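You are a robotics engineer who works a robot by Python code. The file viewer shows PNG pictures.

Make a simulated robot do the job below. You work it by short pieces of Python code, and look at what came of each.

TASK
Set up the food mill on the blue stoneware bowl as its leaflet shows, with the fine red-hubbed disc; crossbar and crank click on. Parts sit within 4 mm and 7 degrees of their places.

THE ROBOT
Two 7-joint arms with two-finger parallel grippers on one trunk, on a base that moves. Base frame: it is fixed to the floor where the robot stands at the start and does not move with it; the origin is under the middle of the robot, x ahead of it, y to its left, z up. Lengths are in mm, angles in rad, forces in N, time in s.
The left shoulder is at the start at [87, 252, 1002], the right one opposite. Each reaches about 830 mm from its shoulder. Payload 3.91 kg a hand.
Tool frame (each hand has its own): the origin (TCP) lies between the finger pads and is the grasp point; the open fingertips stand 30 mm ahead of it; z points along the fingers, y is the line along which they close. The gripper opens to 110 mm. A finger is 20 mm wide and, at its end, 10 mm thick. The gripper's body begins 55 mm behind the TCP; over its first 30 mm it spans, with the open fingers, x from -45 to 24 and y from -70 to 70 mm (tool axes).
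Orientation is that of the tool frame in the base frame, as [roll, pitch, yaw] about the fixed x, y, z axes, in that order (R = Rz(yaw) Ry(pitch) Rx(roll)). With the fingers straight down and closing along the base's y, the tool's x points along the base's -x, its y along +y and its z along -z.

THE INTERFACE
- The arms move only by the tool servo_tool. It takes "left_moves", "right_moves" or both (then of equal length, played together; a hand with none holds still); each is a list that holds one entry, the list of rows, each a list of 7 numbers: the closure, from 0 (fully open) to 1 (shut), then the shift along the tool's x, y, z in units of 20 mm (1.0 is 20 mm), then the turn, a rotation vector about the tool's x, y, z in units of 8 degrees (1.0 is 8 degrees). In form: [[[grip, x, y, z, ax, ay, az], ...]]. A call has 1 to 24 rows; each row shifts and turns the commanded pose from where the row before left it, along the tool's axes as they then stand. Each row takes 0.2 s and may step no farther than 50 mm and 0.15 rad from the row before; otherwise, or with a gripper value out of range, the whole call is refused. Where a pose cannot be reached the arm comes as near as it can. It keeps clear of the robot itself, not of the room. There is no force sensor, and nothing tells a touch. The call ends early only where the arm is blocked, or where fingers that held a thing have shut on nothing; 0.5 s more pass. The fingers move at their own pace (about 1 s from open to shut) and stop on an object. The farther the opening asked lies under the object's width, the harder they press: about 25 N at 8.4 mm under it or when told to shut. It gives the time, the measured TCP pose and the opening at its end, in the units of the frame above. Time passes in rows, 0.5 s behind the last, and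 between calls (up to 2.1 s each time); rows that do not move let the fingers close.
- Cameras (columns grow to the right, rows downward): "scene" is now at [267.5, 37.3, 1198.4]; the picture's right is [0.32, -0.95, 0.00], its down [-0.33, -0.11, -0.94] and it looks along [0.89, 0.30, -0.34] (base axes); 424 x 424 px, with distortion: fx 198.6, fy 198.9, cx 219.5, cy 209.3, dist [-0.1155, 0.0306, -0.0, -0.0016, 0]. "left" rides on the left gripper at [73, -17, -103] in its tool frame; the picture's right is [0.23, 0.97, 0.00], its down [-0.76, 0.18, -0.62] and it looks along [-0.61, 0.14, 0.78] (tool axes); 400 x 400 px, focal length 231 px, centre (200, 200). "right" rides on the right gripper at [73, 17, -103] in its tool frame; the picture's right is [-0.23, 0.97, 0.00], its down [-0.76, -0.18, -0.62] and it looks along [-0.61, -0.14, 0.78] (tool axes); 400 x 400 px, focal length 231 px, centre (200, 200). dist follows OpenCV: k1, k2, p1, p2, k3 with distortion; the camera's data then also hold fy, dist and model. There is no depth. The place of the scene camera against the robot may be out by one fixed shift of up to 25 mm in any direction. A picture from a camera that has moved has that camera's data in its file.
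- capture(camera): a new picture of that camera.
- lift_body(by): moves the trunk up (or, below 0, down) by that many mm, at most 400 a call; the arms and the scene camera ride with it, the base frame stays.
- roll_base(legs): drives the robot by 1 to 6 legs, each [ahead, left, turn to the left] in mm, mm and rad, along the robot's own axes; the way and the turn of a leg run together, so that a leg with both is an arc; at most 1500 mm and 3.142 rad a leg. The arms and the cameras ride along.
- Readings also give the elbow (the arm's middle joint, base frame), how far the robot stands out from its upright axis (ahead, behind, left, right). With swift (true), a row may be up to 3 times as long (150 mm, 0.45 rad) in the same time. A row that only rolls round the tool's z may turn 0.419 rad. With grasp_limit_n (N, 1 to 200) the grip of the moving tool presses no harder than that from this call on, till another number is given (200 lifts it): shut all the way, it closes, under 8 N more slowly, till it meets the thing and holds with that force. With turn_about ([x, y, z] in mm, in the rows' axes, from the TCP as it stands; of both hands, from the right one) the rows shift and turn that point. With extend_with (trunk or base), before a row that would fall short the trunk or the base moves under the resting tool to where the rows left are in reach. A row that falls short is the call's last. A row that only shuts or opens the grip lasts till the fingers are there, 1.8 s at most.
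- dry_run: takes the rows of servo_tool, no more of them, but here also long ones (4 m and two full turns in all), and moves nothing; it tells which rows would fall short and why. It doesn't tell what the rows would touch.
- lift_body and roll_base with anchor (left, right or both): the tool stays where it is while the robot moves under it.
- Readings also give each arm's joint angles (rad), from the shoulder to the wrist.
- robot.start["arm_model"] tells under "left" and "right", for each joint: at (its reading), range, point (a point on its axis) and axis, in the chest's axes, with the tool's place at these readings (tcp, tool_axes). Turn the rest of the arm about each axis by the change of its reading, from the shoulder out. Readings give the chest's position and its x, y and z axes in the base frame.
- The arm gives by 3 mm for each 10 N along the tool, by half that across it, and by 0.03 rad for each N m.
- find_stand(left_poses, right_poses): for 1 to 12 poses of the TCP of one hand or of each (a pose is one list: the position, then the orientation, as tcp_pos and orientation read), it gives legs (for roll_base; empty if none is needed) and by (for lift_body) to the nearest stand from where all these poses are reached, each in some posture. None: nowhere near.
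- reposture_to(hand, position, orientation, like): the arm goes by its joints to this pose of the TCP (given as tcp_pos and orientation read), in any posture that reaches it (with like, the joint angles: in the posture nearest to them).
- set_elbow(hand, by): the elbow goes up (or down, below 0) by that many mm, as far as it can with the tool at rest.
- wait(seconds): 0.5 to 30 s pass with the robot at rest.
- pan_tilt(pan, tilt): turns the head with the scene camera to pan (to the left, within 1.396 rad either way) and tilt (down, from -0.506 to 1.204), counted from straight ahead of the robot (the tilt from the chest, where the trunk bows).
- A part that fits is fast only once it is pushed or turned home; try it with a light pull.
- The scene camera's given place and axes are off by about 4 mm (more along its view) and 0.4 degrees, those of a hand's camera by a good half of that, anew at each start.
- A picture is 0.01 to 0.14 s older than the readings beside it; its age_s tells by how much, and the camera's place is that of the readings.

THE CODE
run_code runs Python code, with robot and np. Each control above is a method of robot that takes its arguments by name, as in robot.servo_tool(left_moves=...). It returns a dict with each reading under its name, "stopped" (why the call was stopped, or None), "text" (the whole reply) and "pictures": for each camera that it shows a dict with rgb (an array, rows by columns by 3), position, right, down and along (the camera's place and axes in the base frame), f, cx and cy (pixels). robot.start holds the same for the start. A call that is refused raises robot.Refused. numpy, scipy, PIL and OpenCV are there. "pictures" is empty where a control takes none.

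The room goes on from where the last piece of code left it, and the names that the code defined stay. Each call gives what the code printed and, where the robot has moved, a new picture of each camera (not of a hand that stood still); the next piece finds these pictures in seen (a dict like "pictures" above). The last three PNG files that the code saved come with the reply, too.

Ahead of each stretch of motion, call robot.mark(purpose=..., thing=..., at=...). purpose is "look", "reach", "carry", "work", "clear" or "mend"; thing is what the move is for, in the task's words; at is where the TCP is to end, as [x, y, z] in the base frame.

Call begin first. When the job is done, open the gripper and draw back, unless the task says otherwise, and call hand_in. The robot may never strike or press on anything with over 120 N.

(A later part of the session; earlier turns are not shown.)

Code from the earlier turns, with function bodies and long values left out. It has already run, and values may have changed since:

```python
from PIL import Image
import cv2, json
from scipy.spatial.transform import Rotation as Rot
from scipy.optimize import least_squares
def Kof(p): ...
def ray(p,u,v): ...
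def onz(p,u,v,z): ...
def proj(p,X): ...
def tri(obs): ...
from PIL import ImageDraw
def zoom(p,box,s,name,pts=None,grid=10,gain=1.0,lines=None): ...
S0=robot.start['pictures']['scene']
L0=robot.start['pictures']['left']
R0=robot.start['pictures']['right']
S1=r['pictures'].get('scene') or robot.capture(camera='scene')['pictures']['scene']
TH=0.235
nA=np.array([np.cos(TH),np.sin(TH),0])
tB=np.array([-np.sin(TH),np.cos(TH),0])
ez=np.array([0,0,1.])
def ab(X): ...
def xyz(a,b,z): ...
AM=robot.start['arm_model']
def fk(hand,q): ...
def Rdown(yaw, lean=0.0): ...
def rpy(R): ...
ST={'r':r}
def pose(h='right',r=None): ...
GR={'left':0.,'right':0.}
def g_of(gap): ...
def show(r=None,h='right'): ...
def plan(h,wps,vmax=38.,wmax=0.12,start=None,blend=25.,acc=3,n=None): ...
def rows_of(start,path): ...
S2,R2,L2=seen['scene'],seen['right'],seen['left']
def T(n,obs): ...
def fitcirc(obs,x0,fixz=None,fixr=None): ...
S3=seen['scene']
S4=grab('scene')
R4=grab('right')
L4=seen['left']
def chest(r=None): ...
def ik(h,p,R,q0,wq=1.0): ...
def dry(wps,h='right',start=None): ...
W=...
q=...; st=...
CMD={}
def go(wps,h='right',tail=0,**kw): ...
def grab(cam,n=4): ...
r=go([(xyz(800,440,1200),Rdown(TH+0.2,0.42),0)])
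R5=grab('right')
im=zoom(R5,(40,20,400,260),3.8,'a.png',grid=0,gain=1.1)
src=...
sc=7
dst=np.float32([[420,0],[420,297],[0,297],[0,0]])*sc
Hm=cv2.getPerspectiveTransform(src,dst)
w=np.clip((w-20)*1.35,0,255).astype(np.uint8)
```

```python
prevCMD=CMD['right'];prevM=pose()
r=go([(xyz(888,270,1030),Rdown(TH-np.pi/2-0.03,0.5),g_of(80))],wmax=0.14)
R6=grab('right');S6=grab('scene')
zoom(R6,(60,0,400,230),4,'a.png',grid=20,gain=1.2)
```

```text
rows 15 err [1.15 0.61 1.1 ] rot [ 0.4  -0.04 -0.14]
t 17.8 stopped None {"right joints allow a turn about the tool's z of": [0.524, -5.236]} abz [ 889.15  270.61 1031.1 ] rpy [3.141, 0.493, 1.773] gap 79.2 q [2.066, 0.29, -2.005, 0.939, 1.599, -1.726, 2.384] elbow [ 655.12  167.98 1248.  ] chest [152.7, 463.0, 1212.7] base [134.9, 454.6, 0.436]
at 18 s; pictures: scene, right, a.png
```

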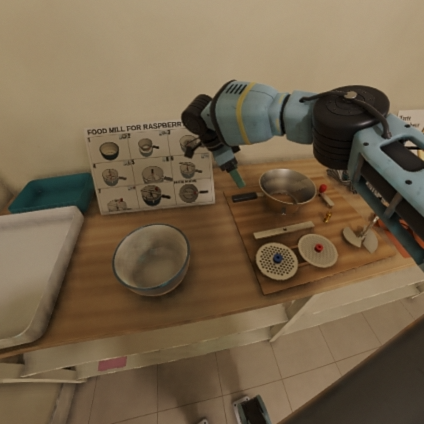

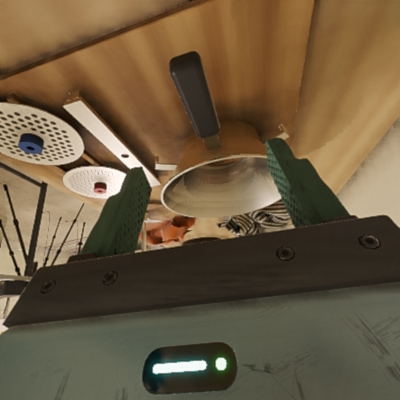

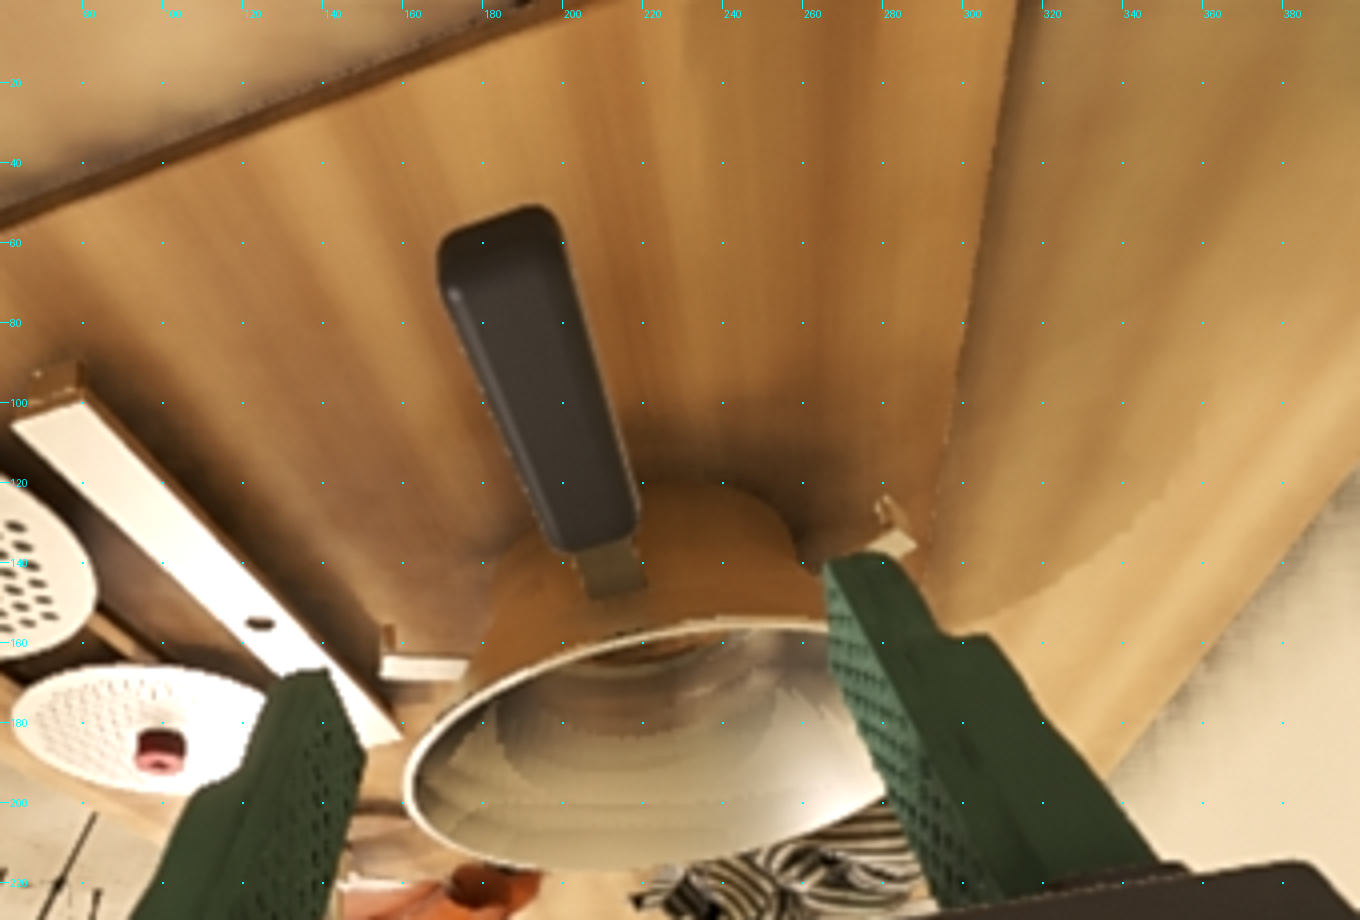

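```python
from scipy.ndimage import map_coordinates, gaussian_filter
for p,c in((R0,'right'),(R2,'right'),(R4,'right'),(L0,'left'),(L2,'left'),(L4,'left'),(S0,'scene'),(S1,'scene'),(S2,'scene'),(S3,'scene'),(S4,'scene')): p['cam']=c
CAL={'right':np.zeros(6),'left':np.zeros(6),'scene':np.zeros(6)}
def cal(p,c=None,dv=None):
    c=CAL[p['cam']] if c is None else c
    A=np.array([p['right'],p['down'],p['along']]).T;U,_,Vt=np.linalg.svd(A);A=U@Vt
    q=dict(p);pos=p['position']+A@c[:3];A=A@Rot.from_rotvec(c[3:]*1e-3).as_matrix()
    if dv is not None: pos=pos+dv[:3];A=Rot.from_rotvec(dv[3:]*1e-3).as_matrix()@A
    q['position']=pos;q['right'],q['down'],q['along']=A.T
    if p['cam']!='scene': q['cx']=q['cy']=199.5
    return q
def circ(a,b,z,r,t): t=np.asarray(t,float);return xyz(a,b,z)+r*(np.cos(t)[:,None]*nA+np.sin(t)[:,None]*tB)
def seg(P,Q,t): t=np.asarray(t,float)[:,None];return np.array(P)*(1-t)+np.array(Q)*t
def curve2d(p,fn,t):
    q=proj(p,fn(t));d=proj(p,fn(t+1e-4))-q;d/=np.linalg.norm(d,axis=1)[:,None];return q,np.stack([d[:,1],-d[:,0]],1)
def find_edges(p,fn,t,rad=3.,mode='edge',thr=6,mask=None):
    q,n=curve2d(p,fn,t);s=np.arange(-rad-1,rad+1.01,0.125);img=np.asarray(p['rgb'],float);Hh,Ww=img.shape[:2]
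    P=q[:,None,:]+s[None,:,None]*n[:,None,:]
    V=np.stack([map_coordinates(img[...,k],[P[...,1],P[...,0]],order=3,mode='nearest') for k in range(3)],-1)
    if mode=='edge': G=np.linalg.norm(gaussian_filter(V,(0,4,0),order=(0,1,0),mode='nearest'),axis=2)*8
    elif mode in('up','dn'): G=gaussian_filter(V.mean(2),(0,4),order=(0,1),mode='nearest')*8*1.7*(1 if mode=='up' else -1)
    elif mode in('bright','dark'): G=gaussian_filter(V.mean(2),(0,7),order=(0,2),mode='nearest')*64*(-1 if mode=='bright' else 1)
    G=G[:,8:-8];ss=s[8:-8];k=G.argmax(1);g=G[np.arange(len(t)),k]
    X=q+ss[k][:,None]*n
    ok=(g>thr)&(k>0)&(k<len(ss)-1)&(X[:,0]>1.5)&(X[:,0]<Ww-2.5)&(X[:,1]>1.5)&(X[:,1]<Hh-2.5)
    if mask is not None: ok&=~mask[np.clip(X[:,1].round().astype(int),0,Hh-1),np.clip(X[:,0].round().astype(int),0,Ww-1)]
    return t[ok],X[ok]
def handmask(p,d=3):
    im=np.asarray(p['rgb'],float)
    if p['cam']=='scene': return np.zeros(im.shape[:2],bool)
    m=((im[...,1]>im[...,0]+3)&(im[...,1]>im[...,2]+6)).astype(np.uint8);m[:125]=0
    m=cv2.morphologyEx(cv2.morphologyEx(m,cv2.MORPH_CLOSE,np.ones((5,5))),cv2.MORPH_OPEN,np.ones((5,5)))
    poly=np.array([(0,330),(35,258),(140,250),(340,218),(385,208),(399,208),(399,399),(0,399)])
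    if p['cam']=='left': poly[:,0]=399-poly[:,0]
    cv2.fillPoly(m,[poly.astype(np.int32)],1);return cv2.dilate(m,np.ones((2*d+1,2*d+1)))>0
def barC(x):
    a,b,z,yaw,L,Wd=x;u=np.cos(yaw/100)*tB-np.sin(yaw/100)*nA;v=np.cross(u,ez);C=xyz(a,b,z)
    return [C+su*L/2*u+sv*Wd/2*v for su,sv in((1,1),(1,-1),(-1,-1),(-1,1))]
def polyfn(Cs):
    Cs=np.array(Cs);n=len(Cs)
    def f(t):
        i=np.floor(t).astype(int)%n;fr=(t-np.floor(t))[:,None];return Cs[i]*(1-fr)+Cs[(i+1)%n]*fr
    return f
tc=np.linspace(0,2*np.pi,72,endpoint=False)
tbar=np.r_[np.linspace(.25,.75,5),1+np.linspace(.04,.96,16),2+np.linspace(.25,.75,5),3+np.linspace(.04,.96,16)]
OBJ={'blue':np.array([663.4,195.6,870,62.]),'red':np.array([668,59,870,62.]),'mill':np.array([893,71,942,95.]),'bar':np.array([756,130,878,2.,208,21]),'bowl':np.array([711,525,945,91.])}
def fnof(n,x):
    if n=='bar': return polyfn(barC(x))
    return lambda t:circ(*x,t)
def overlay(p,box,s,name,objs=None,**kw):
    L=[proj(p,fnof(n,x)(np.linspace(0,4,201) if n=='bar' else np.linspace(0,2*np.pi,100))) for n,x in (objs or OBJ).items()]
    return zoom(p,box,s,name,lines=L,**kw)
overlay(cal(R6),(0,80,320,230),4.5,'a.png',objs={k:OBJ[k] for k in('blue','red','mill','bar')},grid=20)
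overlay(cal(R4),(0,20,280,210),5,'b.png',grid=20)
overlay(cal(S4),(100,160,350,305),5.5,'c.png',grid=20,gain=1.5)
```

```text
at 18 s; pictures: a.png, b.png, c.png
```

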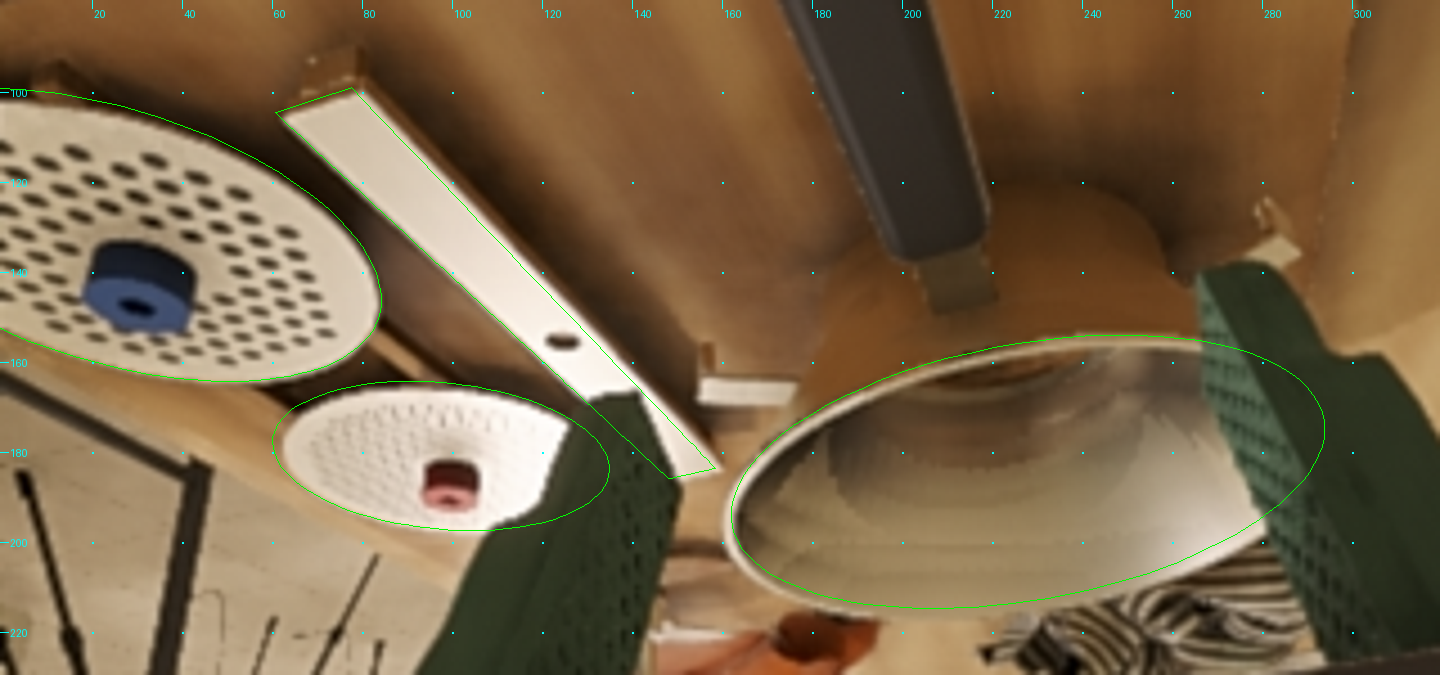

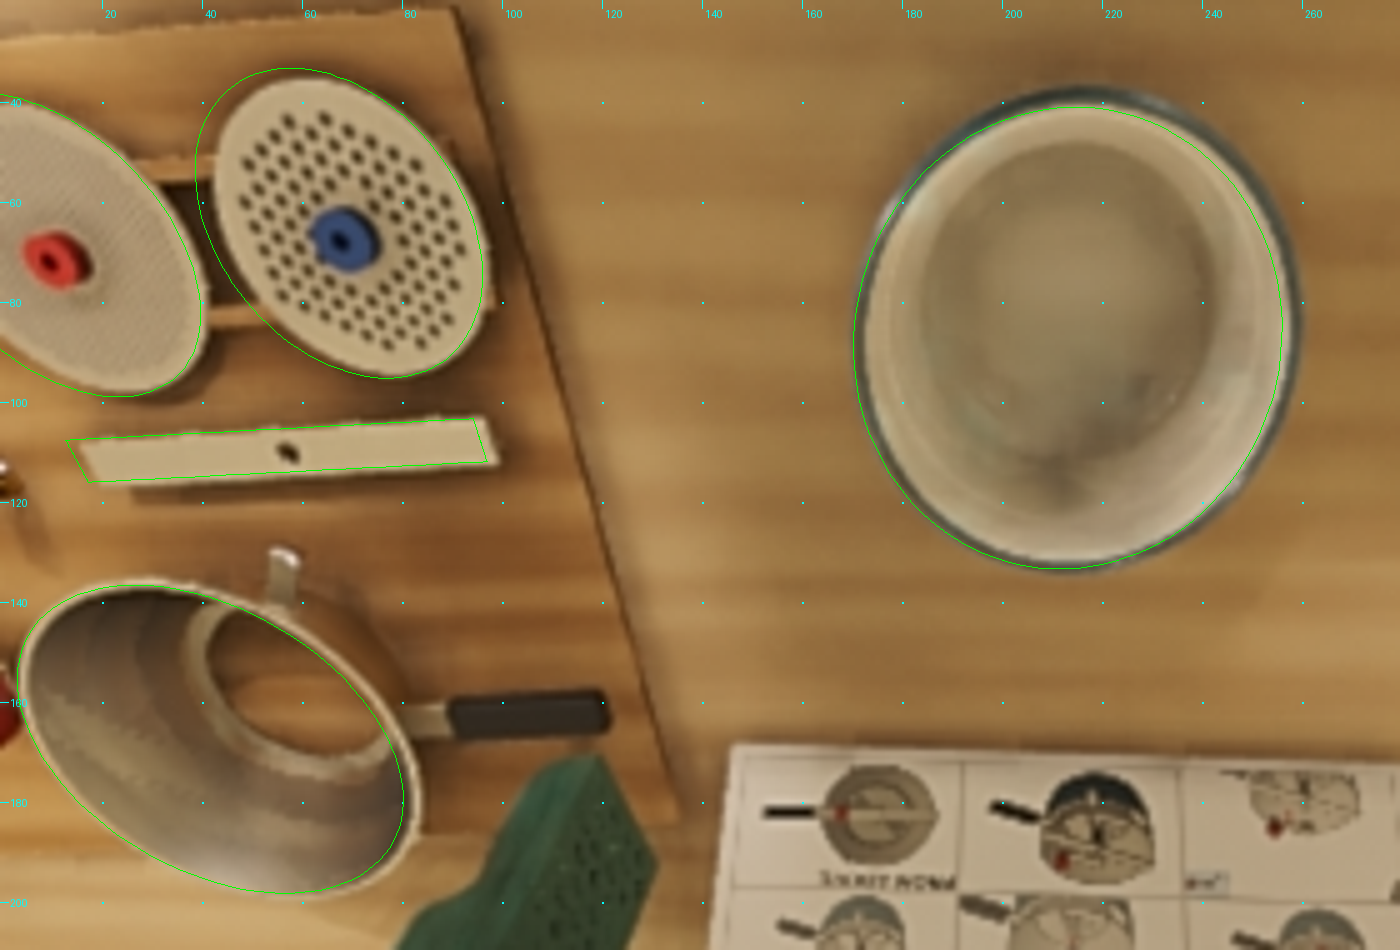

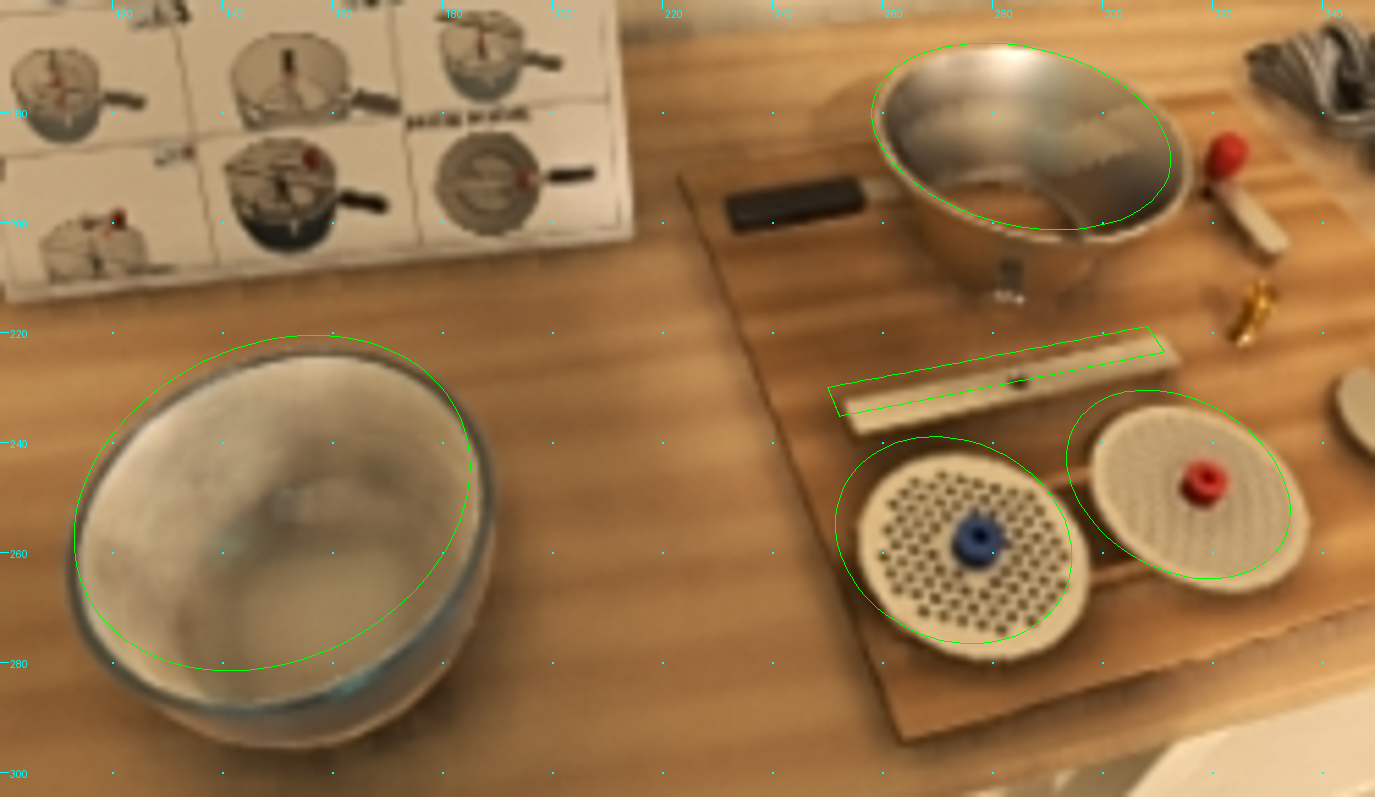

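```python
MODE={'blue':'up','red':'up','mill':'bright','bar':'up','bowl':'up'}
VIEWS={'R2':(R2,0),'L2':(L2,0),'L0':(L0,0),'R0':(R0,0),'S1':(S1,0),'S2':(S2,0),'S3':(S3,0),'R4':(R4,1),'R6':(R6,1),'S4':(S4,1),'L4':(L4,1)}
DV={k:np.zeros(6) for k in VIEWS};SH=np.zeros(3);BM=np.zeros(3)
def vcam(k,CALx,DVx,SHx,BMx):
    p,post=VIEWS[k];q=cal(p,CALx[p['cam']],DVx[k])
    if p['cam']=='scene': q['position']=q['position']+Rot.from_euler('z',0.436*post).apply(SHx)
    if not post:
        Rz=Rot.from_euler('z',BMx[2]*1e-3)
        for kk in('position','right','down','along'): q[kk]=Rz.apply(q[kk])
        q['position']=q['position']+[BMx[0],BMx[1],0]
    return q
MASK={k:handmask(v[0]) for k,v in VIEWS.items()}
SKIP=set()
def BA(rads=(5,2.5,1.5),extra=None):
    global SH,BM
    for rad in rads:
        obs=[]
        for k in VIEWS:
            q=vcam(k,CAL,DV,SH,BM)
            for n in OBJ:
                if (k,n) in SKIP: continue
                fn=fnof(n,OBJ[n]);tt=tbar if n=='bar' else tc
                if ((fn(tt)-q['position'])@q['along']).min()<20: continue
                t,X=find_edges(q,fn,tt,rad,MODE[n],thr=8 if MODE[n]=='up' else 4,mask=MASK[k])
                if len(t)>5: obs.append((k,n,t,X))
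        ko,kc,kv=list(OBJ),list(CAL),list(VIEWS)
        def unpack(x):
            i=0;O={};C={};D={}
            for n in ko: m=len(OBJ[n]);O[n]=x[i:i+m];i+=m
            for n in kc: C[n]=x[i:i+6];i+=6
            for n in kv: D[n]=x[i:i+6];i+=6
            return O,C,D,x[i:i+3],x[i+3:i+6]
        def res(x,det=False):
            O,C,D,sh,bm=unpack(x);cams={k:vcam(k,C,D,sh,bm) for k in kv};e=[]
            for k,n,t,X in obs:
                q,nn=curve2d(cams[k],fnof(n,O[n]),t);e.append(((X-q)*nn).sum(1))
            if det: return e
            e=np.concatenate(e)/0.4;e=np.sign(e)*np.sqrt(np.log1p(e*e))*0.6
            pr=[C[n]/(np.array([2,2,2,3.5,3.5,3.5])*(2 if n=='scene' else 1)) for n in kc]+[D[n]/np.array([.6,.6,.6,1.5,1.5,1.5]) for n in kv]+[sh/12,bm/np.array([5,5,5.])]
            return np.concatenate([e]+pr+([extra(C)] if extra else []))
        x=np.concatenate([OBJ[n] for n in ko]+[CAL[n] for n in kc]+[DV[n] for n in kv]+[SH,BM])
        s=least_squares(res,x,max_nfev=25,x_scale='jac');O,C,D,SH,BM=unpack(s.x);OBJ.update(O);CAL.update(C);DV.update(D)
    sd=unpack(np.sqrt(np.diag(np.linalg.inv(s.jac.T@s.jac))))
    for n in ko: print(n,OBJ[n],'+-',sd[0][n])
    for n in kc: print(n,CAL[n],'+-',sd[1][n])
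    print('SH',SH,'BM',BM)
    E=res(s.x,True)
    for k in kv: print(k,DV[k],[(o[1],len(e),round(float(np.median(np.abs(e))),2)) for o,e in zip(obs,E) if o[0]==k])
import time;t0=time.time();BA();print(time.time()-t0)
```

```text
blue [663.21 197.59 871.22  59.48] +- [0.9  0.94 1.79 0.14]
red [667.22  61.9  871.31  59.54] +- [0.99 1.07 1.81 0.17]
mill [891.53  74.3  945.55  96.99] +- [1.   1.2  1.73 0.28]
bar [755.98 131.42 878.34   2.75 208.72  23.4 ] +- [0.9  1.06 1.8  0.34 0.8  0.31]
bowl [706.39 525.38 949.86  89.36] +- [0.94 0.91 1.76 0.23]
right [-3.23 -1.04 -1.51 -0.82  0.17  0.49] +- [0.92 1.31 1.18 1.59 1.62 1.57]
left [-0.45  0.77 -0.12  1.92 -2.13  0.62] +- [1.52 1.55 1.27 2.34 2.2  1.91]
scene [ 0.44 -5.7  -3.08  2.97  6.74  6.1 ] +- [1.29 2.11 1.75 1.7  2.02 1.54]
SH [ 14.02   9.07 -10.21] BM [-2.74  3.53 -1.3 ]
R2 [ 0.32 -0.12  0.03 -0.33 -0.96 -0.77] [('blue', 72, 0.12), ('red', 58, 0.12), ('mill', 17, 0.12), ('bar', 23, 0.13)]
L2 [-0.23 -0.14  0.04 -1.12  0.87 -0.45] [('blue', 72, 0.11), ('red', 30, 0.11), ('mill', 25, 0.11), ('bar', 33, 0.13), ('bowl', 50, 0.12)]
L0 [ 0.15 -0.16  0.14 -0.27 -0.4  -0.54] [('blue', 62, 0.11), ('red', 11, 0.12), ('bowl', 24, 0.12)]
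R0 [-0.11  0.12 -0.    0.34  0.31  0.17] [('blue', 30, 0.13), ('red', 26, 0.11), ('bar', 7, 0.12)]
S1 [-0.42  0.09 -0.32 -0.15  1.63  1.17] [('blue', 72, 0.12), ('red', 72, 0.11), ('mill', 52, 0.63), ('bar', 27, 0.14), ('bowl', 72, 0.24)]
S2 [-0.1   0.18 -0.17 -0.15  1.04  0.78] [('blue', 72, 0.12), ('red', 72, 0.01), ('mill', 69, 0.38), ('bar', 37, 0.11), ('bowl', 72, 0.13)]
S3 [ 0.34  0.08  0.27  0.76 -1.67 -0.55] [('blue', 72, 0.12), ('red', 72, 0.11), ('mill', 67, 0.37), ('bar', 39, 0.14), ('bowl', 72, 0.13)]
R4 [-0.16 -0.21  0.19 -0.86 -0.05  0.86] [('blue', 72, 0.12), ('red', 45, 0.13), ('mill', 72, 0.12), ('bar', 42, 0.13), ('bowl', 72, 0.11)]
R6 [-0.14  0.07 -0.25  0.34 -0.83  0.13] [('blue', 49, 0.13), ('red', 48, 0.23), ('mill', 49, 0.15), ('bar', 37, 0.11)]
S4 [ 0.33 -0.2   0.19 -0.44 -1.24 -1.32] [('blue', 72, 0.12), ('red', 72, 0.12), ('mill', 67, 0.25), ('bar', 42, 0.12), ('bowl', 71, 0.13)]
L4 [ 0.01  0.3  -0.13  1.05  0.29  0.66] [('bowl', 22, 0.15)]
22.87472438812256
at 18 s; pictures: none, as the robot has not moved
```

```python
def V(k): return vcam(k,CAL,DV,SH,BM)
def fingerlines(p,gap,q=None):
    q=q or cal(p);P,R=p['tcp'];L=[]
    for s in(1,-1): L.append(proj(q,[P+R@np.array([x,s*gap/2,z]) for x,z in((10,-30),(10,30),(-10,30),(-10,-30))]))
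    return L
a=zoom(R6,(110,120,310,230),6,'a.png',lines=fingerlines(R6,79.2),gain=1.3)
b=zoom(R4,(90,120,320,230),5.2,'a.png',lines=fingerlines(R4,109.9),gain=1.3)
def stack(ims,name):
    o=Image.new('RGB',(max(i.width for i in ims),sum(i.height for i in ims)));y=0
    for i in ims: o.paste(i,(0,y));y+=i.height
    o.save(name)
stack([a,b],'a.png')
def topview(q,z,box,s,name=None,gain=1.2,grid=10,lines=None):
    # rectified: a up, b left
    a0,a1,b0,b1=box;A,B=np.meshgrid(np.arange(a1,a0,-1/s),np.arange(b1,b0,-1/s),indexing='ij')
    X=A[...,None]*nA+B[...,None]*tB+z*ez;uv=proj(q,X.reshape(-1,3)).reshape(A.shape+(2,)).astype(np.float32)
    w=cv2.remap(np.asarray(q['rgb'],np.float32),uv[...,0],uv[...,1],cv2.INTER_CUBIC)
    im=Image.fromarray(np.clip(w*gain,0,255).astype(np.uint8));d=ImageDraw.Draw(im)
    for aa in range(int(a0//grid+1)*grid,int(a1),grid):
        d.text((0,(a1-aa)*s-5),str(aa),fill=(0,255,255))
        for bb in range(int(b0//grid+1)*grid,int(b1),grid): x,y=(b1-bb)*s,(a1-aa)*s;d.point([(x,y),(x+1,y),(x,y+1),(x-1,y),(x,y-1)],fill=(0,255,255))
    for bb in range(int(b0//grid+1)*grid,int(b1),grid): d.text(((b1-bb)*s-8,0),str(bb),fill=(0,255,255))
    for L in lines or []: d.line([((b1-y)*s,(a1-x)*s) for x,y in L],fill=(0,255,0))
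    if name: im.save(name)
    return im
stack([topview(V('R6'),928,(860,915,150,290),8),topview(cal(R5),928,(860,915,150,290),8),topview(V('R4'),928,(860,915,150,290),8)],'b.png')
stack([zoom(R6,(140,145,200,180),14,'c.png',grid=5,gain=1.3),zoom(R6,(250,115,310,150),14,'c.png',grid=5,gain=1.3),zoom(R6,(50,80,110,115),14,'c.png',grid=5,gain=1.3)],'c.png')
```

```text
at 18 s; pictures: a.png, b.png, c.png
```

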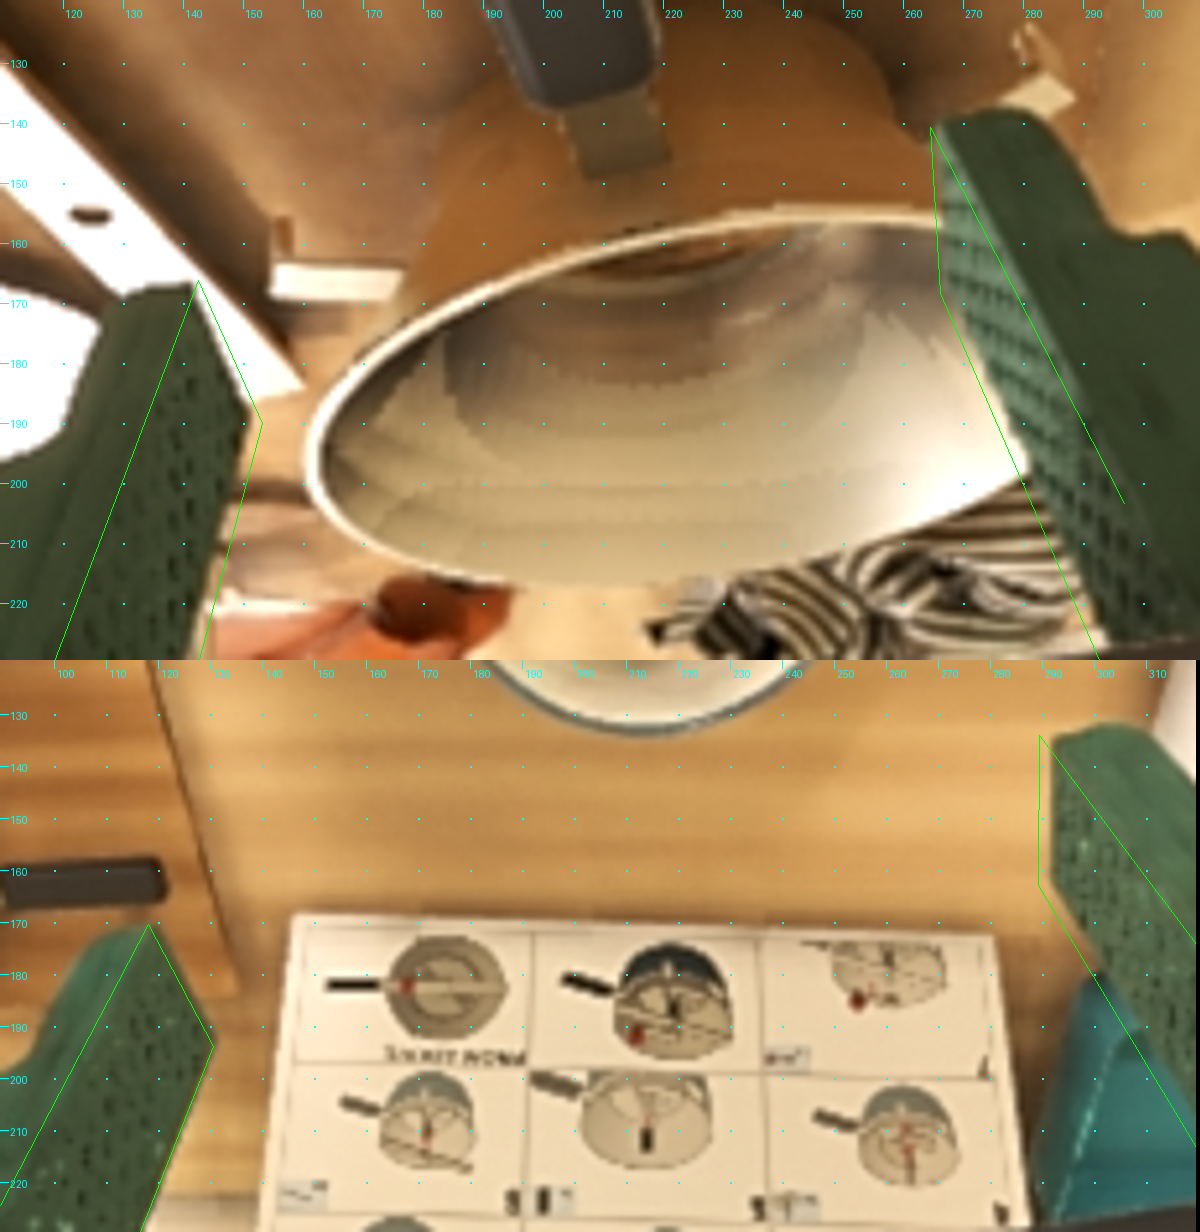

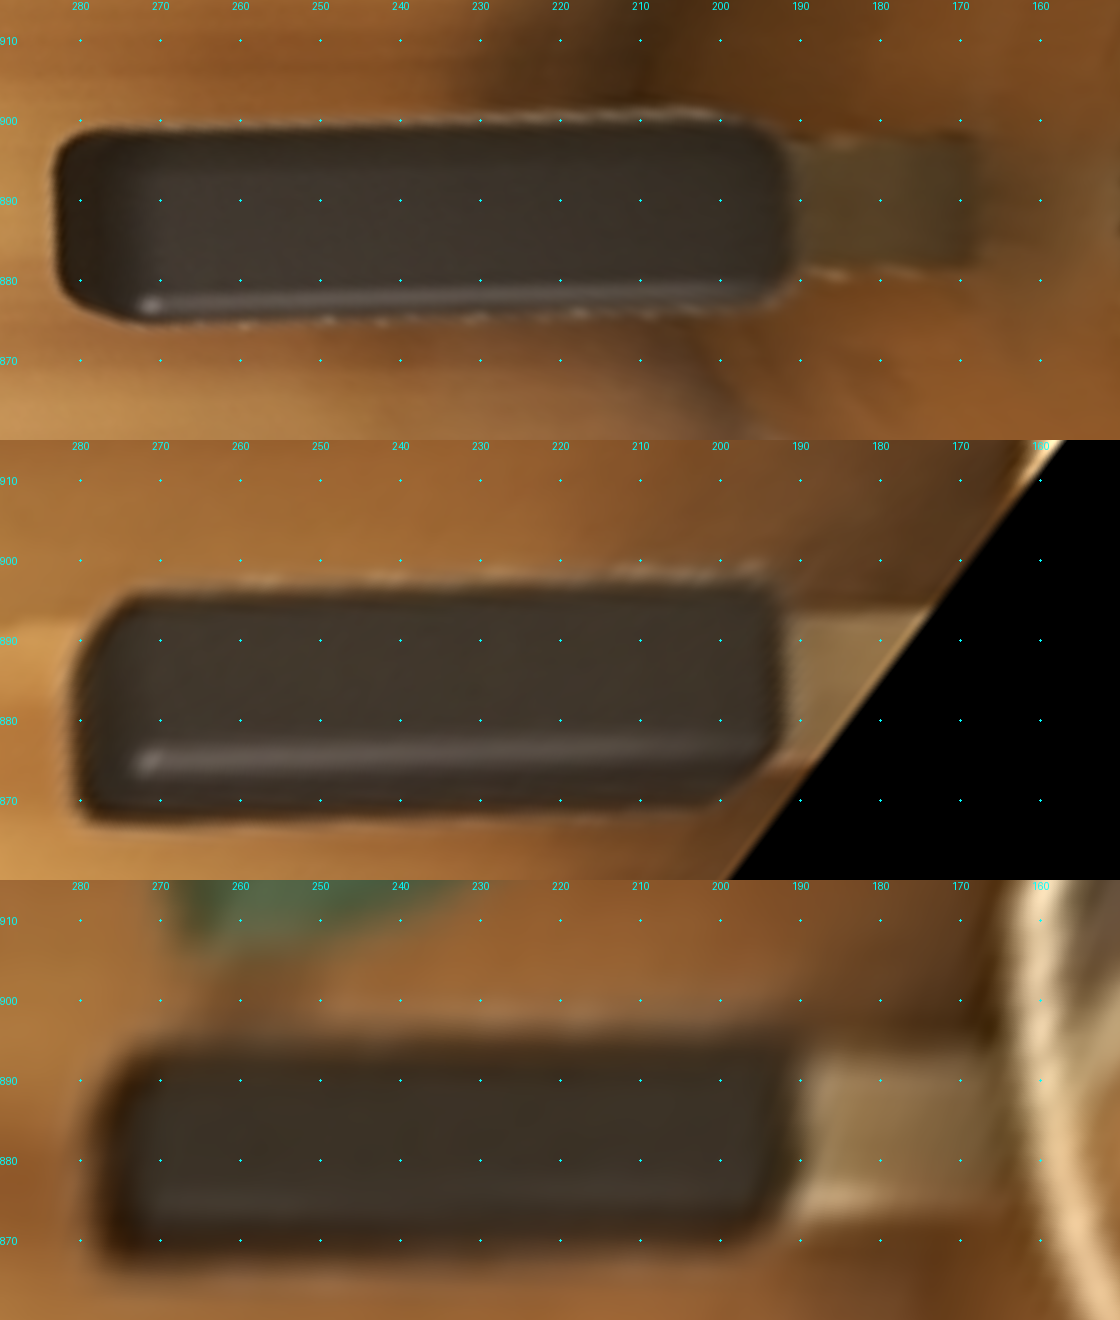

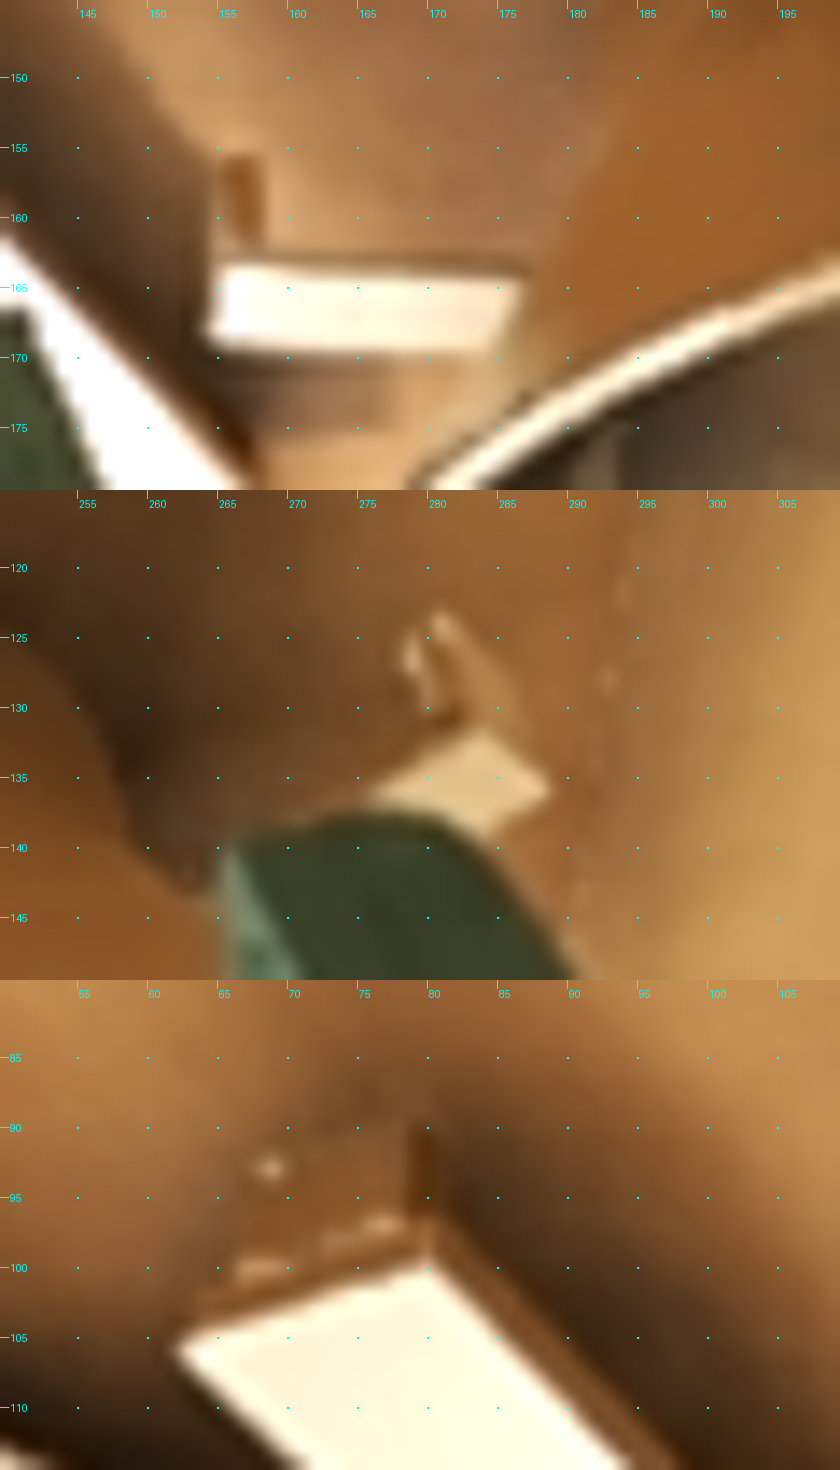

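```python
T('rest1a',[(V('R6'),155,163.3),(V('R4'),59.3,131.5)]);T('rest1b',[(V('R6'),154,169.2),(V('R4'),53.3,128.7)])
T('rest2a',[(V('R6'),284,131.3),(cal(R5),19.3,113)]);T('rest2b',[(V('R6'),289.2,135.8),(cal(R5),15,116.8)])
Rg=Rdown(TH-np.pi/2+0.021,0.6);Pg=xyz(888.4,216,925.5)
r=go([(Pg-Rg[:,2]*50,Rg,g_of(52)),(Pg,Rg,g_of(48))],vmax=28)
R7=grab('right')
stack([topview(cal(R7),924,(860,915,150,290),8),zoom(R7,(60,60,360,260),3.7,'b.png',grid=20,gain=1.2)],'a.png')
```

```text
rest1a [801.94 129.42 902.63] [[0.1, 0.1], [0.0, -0.0]]
rest1b [794.49 116.72 902.77] [[-0.2, -0.2], [-0.1, 0.1]]
rest2a [974.88 139.45 906.38] [[-0.1, -0.1], [-0.0, 0.1]]
rest2b [982.88 126.15 905.48] [[-0.0, -0.0], [-0.0, 0.0]]
rows 7 err [-0.82 -0.03  1.1 ] rot [0.05 0.22 0.21]
t 19.6 stopped None {"right joints allow a turn about the tool's z of": [0.524, -5.236]} abz [887.58 215.97 926.6 ] rpy [-3.137, 0.599, 1.833] gap 49.0 q [1.916, 0.335, -2.115, 0.958, 1.482, -1.576, 2.381] elbow [ 653.73  151.86 1199.4 ] chest [151.1, 464.3, 1212.6] base [134.9, 454.6, 0.436]
at 20 s; pictures: scene, right, b.png, a.png
```

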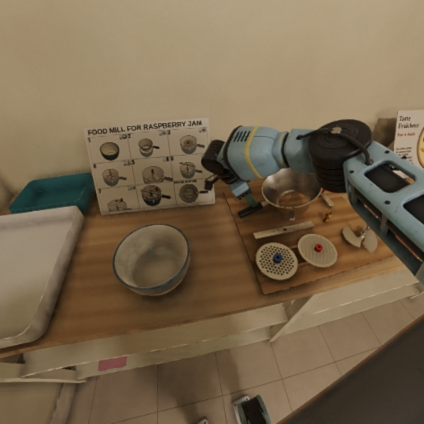

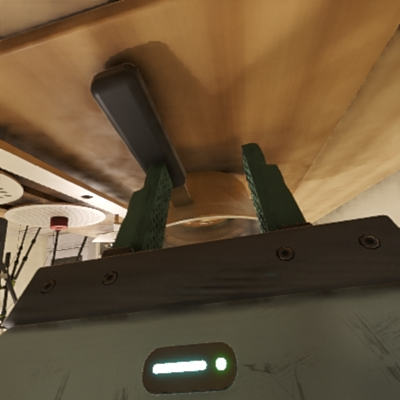

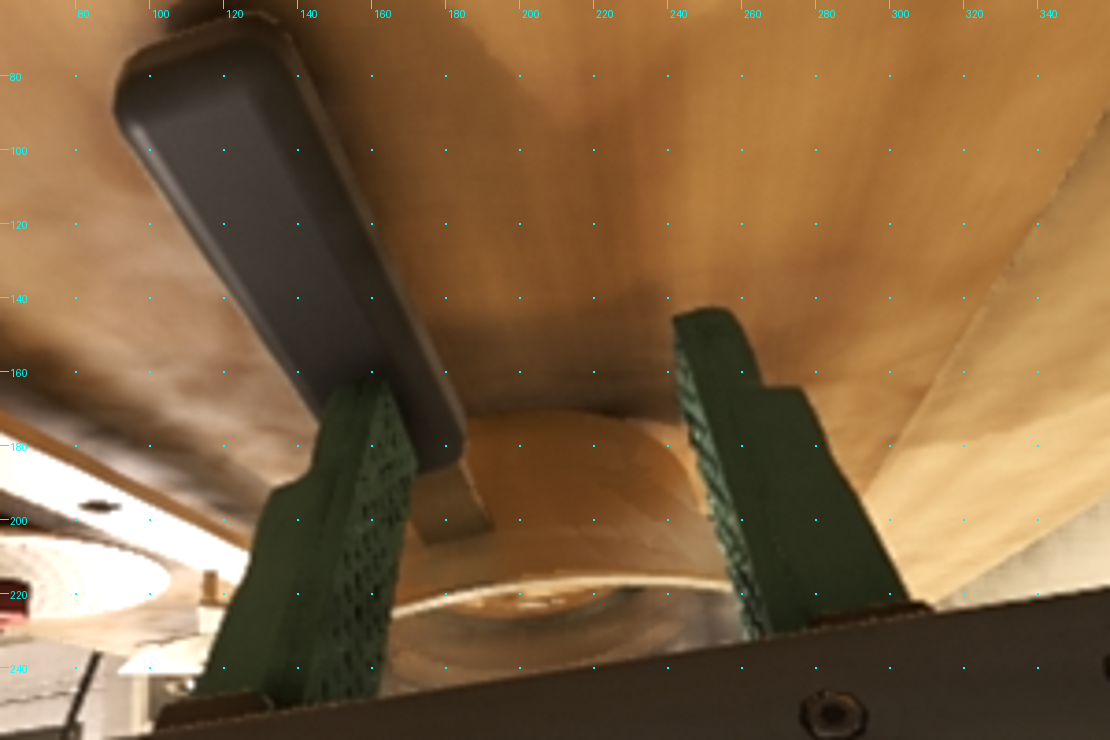

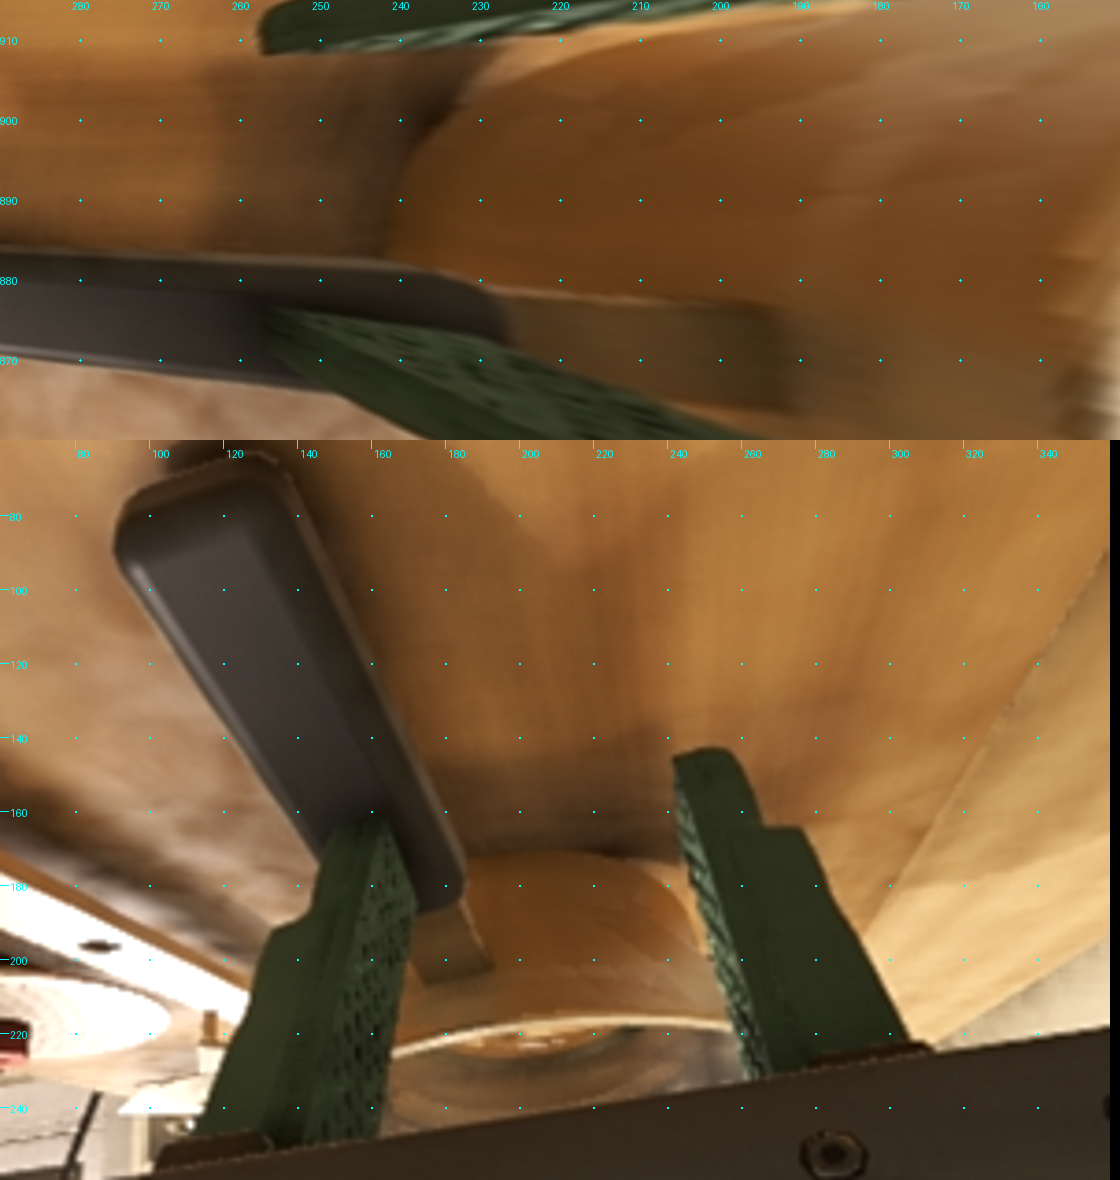

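```python
S7=grab('scene')
def cs(p,dv=None):
    q=cal(p,dv=dv);q['position']=q['position']+Rot.from_euler('z',0.436).apply(SH);return q
stack([overlay(cs(S7),(200,140,350,250),7,'a.png',gain=1.5),overlay(cs(S6),(200,140,350,250),7,'a.png',gain=1.5)],'a.png')
overlay(cal(R7),(0,40,330,270),4.2,'b.png',objs={k:OBJ[k] for k in('blue','red','mill','bar')},grid=20,gain=1.1)
print(r['text'])
st,path=plan('right',[(Pg-Rg[:,2]*50,Rg,g_of(52)),(Pg,Rg,g_of(48))],vmax=28,start=R6['tcp'])
for p,R,g in path: print(ab(p),g)
print(np.array(rows_of(st,path)))
```

```text
clock: 19.6
left_tcp_pos: [274.1, 1005.3, 1334.6]
left_orientation: [-3.138, 0.0, -2.708]
left_finger_gap: 109.9
left_joint angles: [0.272, 2.236, 0.449, 1.599, 2.278, -1.852, 0.305]
left_elbow: [-10.2, 945.3, 1420.5]
right_tcp_pos: [812.9, 416.7, 926.6]
right_orientation: [-3.137, 0.599, 1.833]
right_finger_gap: 49.0
right_joint angles: [1.916, 0.335, -2.115, 0.958, 1.482, -1.576, 2.381]
right_elbow: [600.4, 299.9, 1199.4]
right joints allow a turn about the tool's z of: [0.524, -5.236]
trunk travel left (down, up): [-462.0, 53.0]
robot x, y, heading: [134.9, 454.6, 0.436]
stands out: [677.0, 280.0, 583.0, 417.0]
chest position: [151.1, 464.3, 1212.6]
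chest axes: [[0.8605, 0.3986, -0.3172], [-0.4204, 0.9073, -0.0005], [0.2877, 0.1338, 0.9483]]
head pan, tilt: [-0.4, 0.798]
[ 888.99  267.58 1023.73] 0.5594691838550799
[ 888.69  261.54 1008.98] 0.5511348242925124
[888.24 252.4  986.9 ] 0.5386332849486611
[888.02 241.89 965.56] 0.5288597126875927
[888.12 229.5  945.23] 0.5462480381619782
[888.31 220.5  932.08] 0.5578402551449019
[888.4 216.  925.5] 0.5636363636363637
[[ 0.56  0.04 -0.    0.4  -0.02 -0.09 -0.04]
 [ 0.55  0.09 -0.01  0.79 -0.04 -0.18 -0.08]
 [ 0.54  0.16 -0.02  1.18 -0.07 -0.26 -0.11]
 [ 0.53  0.13 -0.01  1.18 -0.05 -0.18 -0.08]
 [ 0.55  0.05 -0.01  1.19 -0.02 -0.07 -0.03]
 [ 0.56  0.   -0.    0.8   0.    0.    0.  ]
 [ 0.56  0.    0.    0.4   0.    0.    0.  ]]
at 20 s; pictures: a.png, b.png
```

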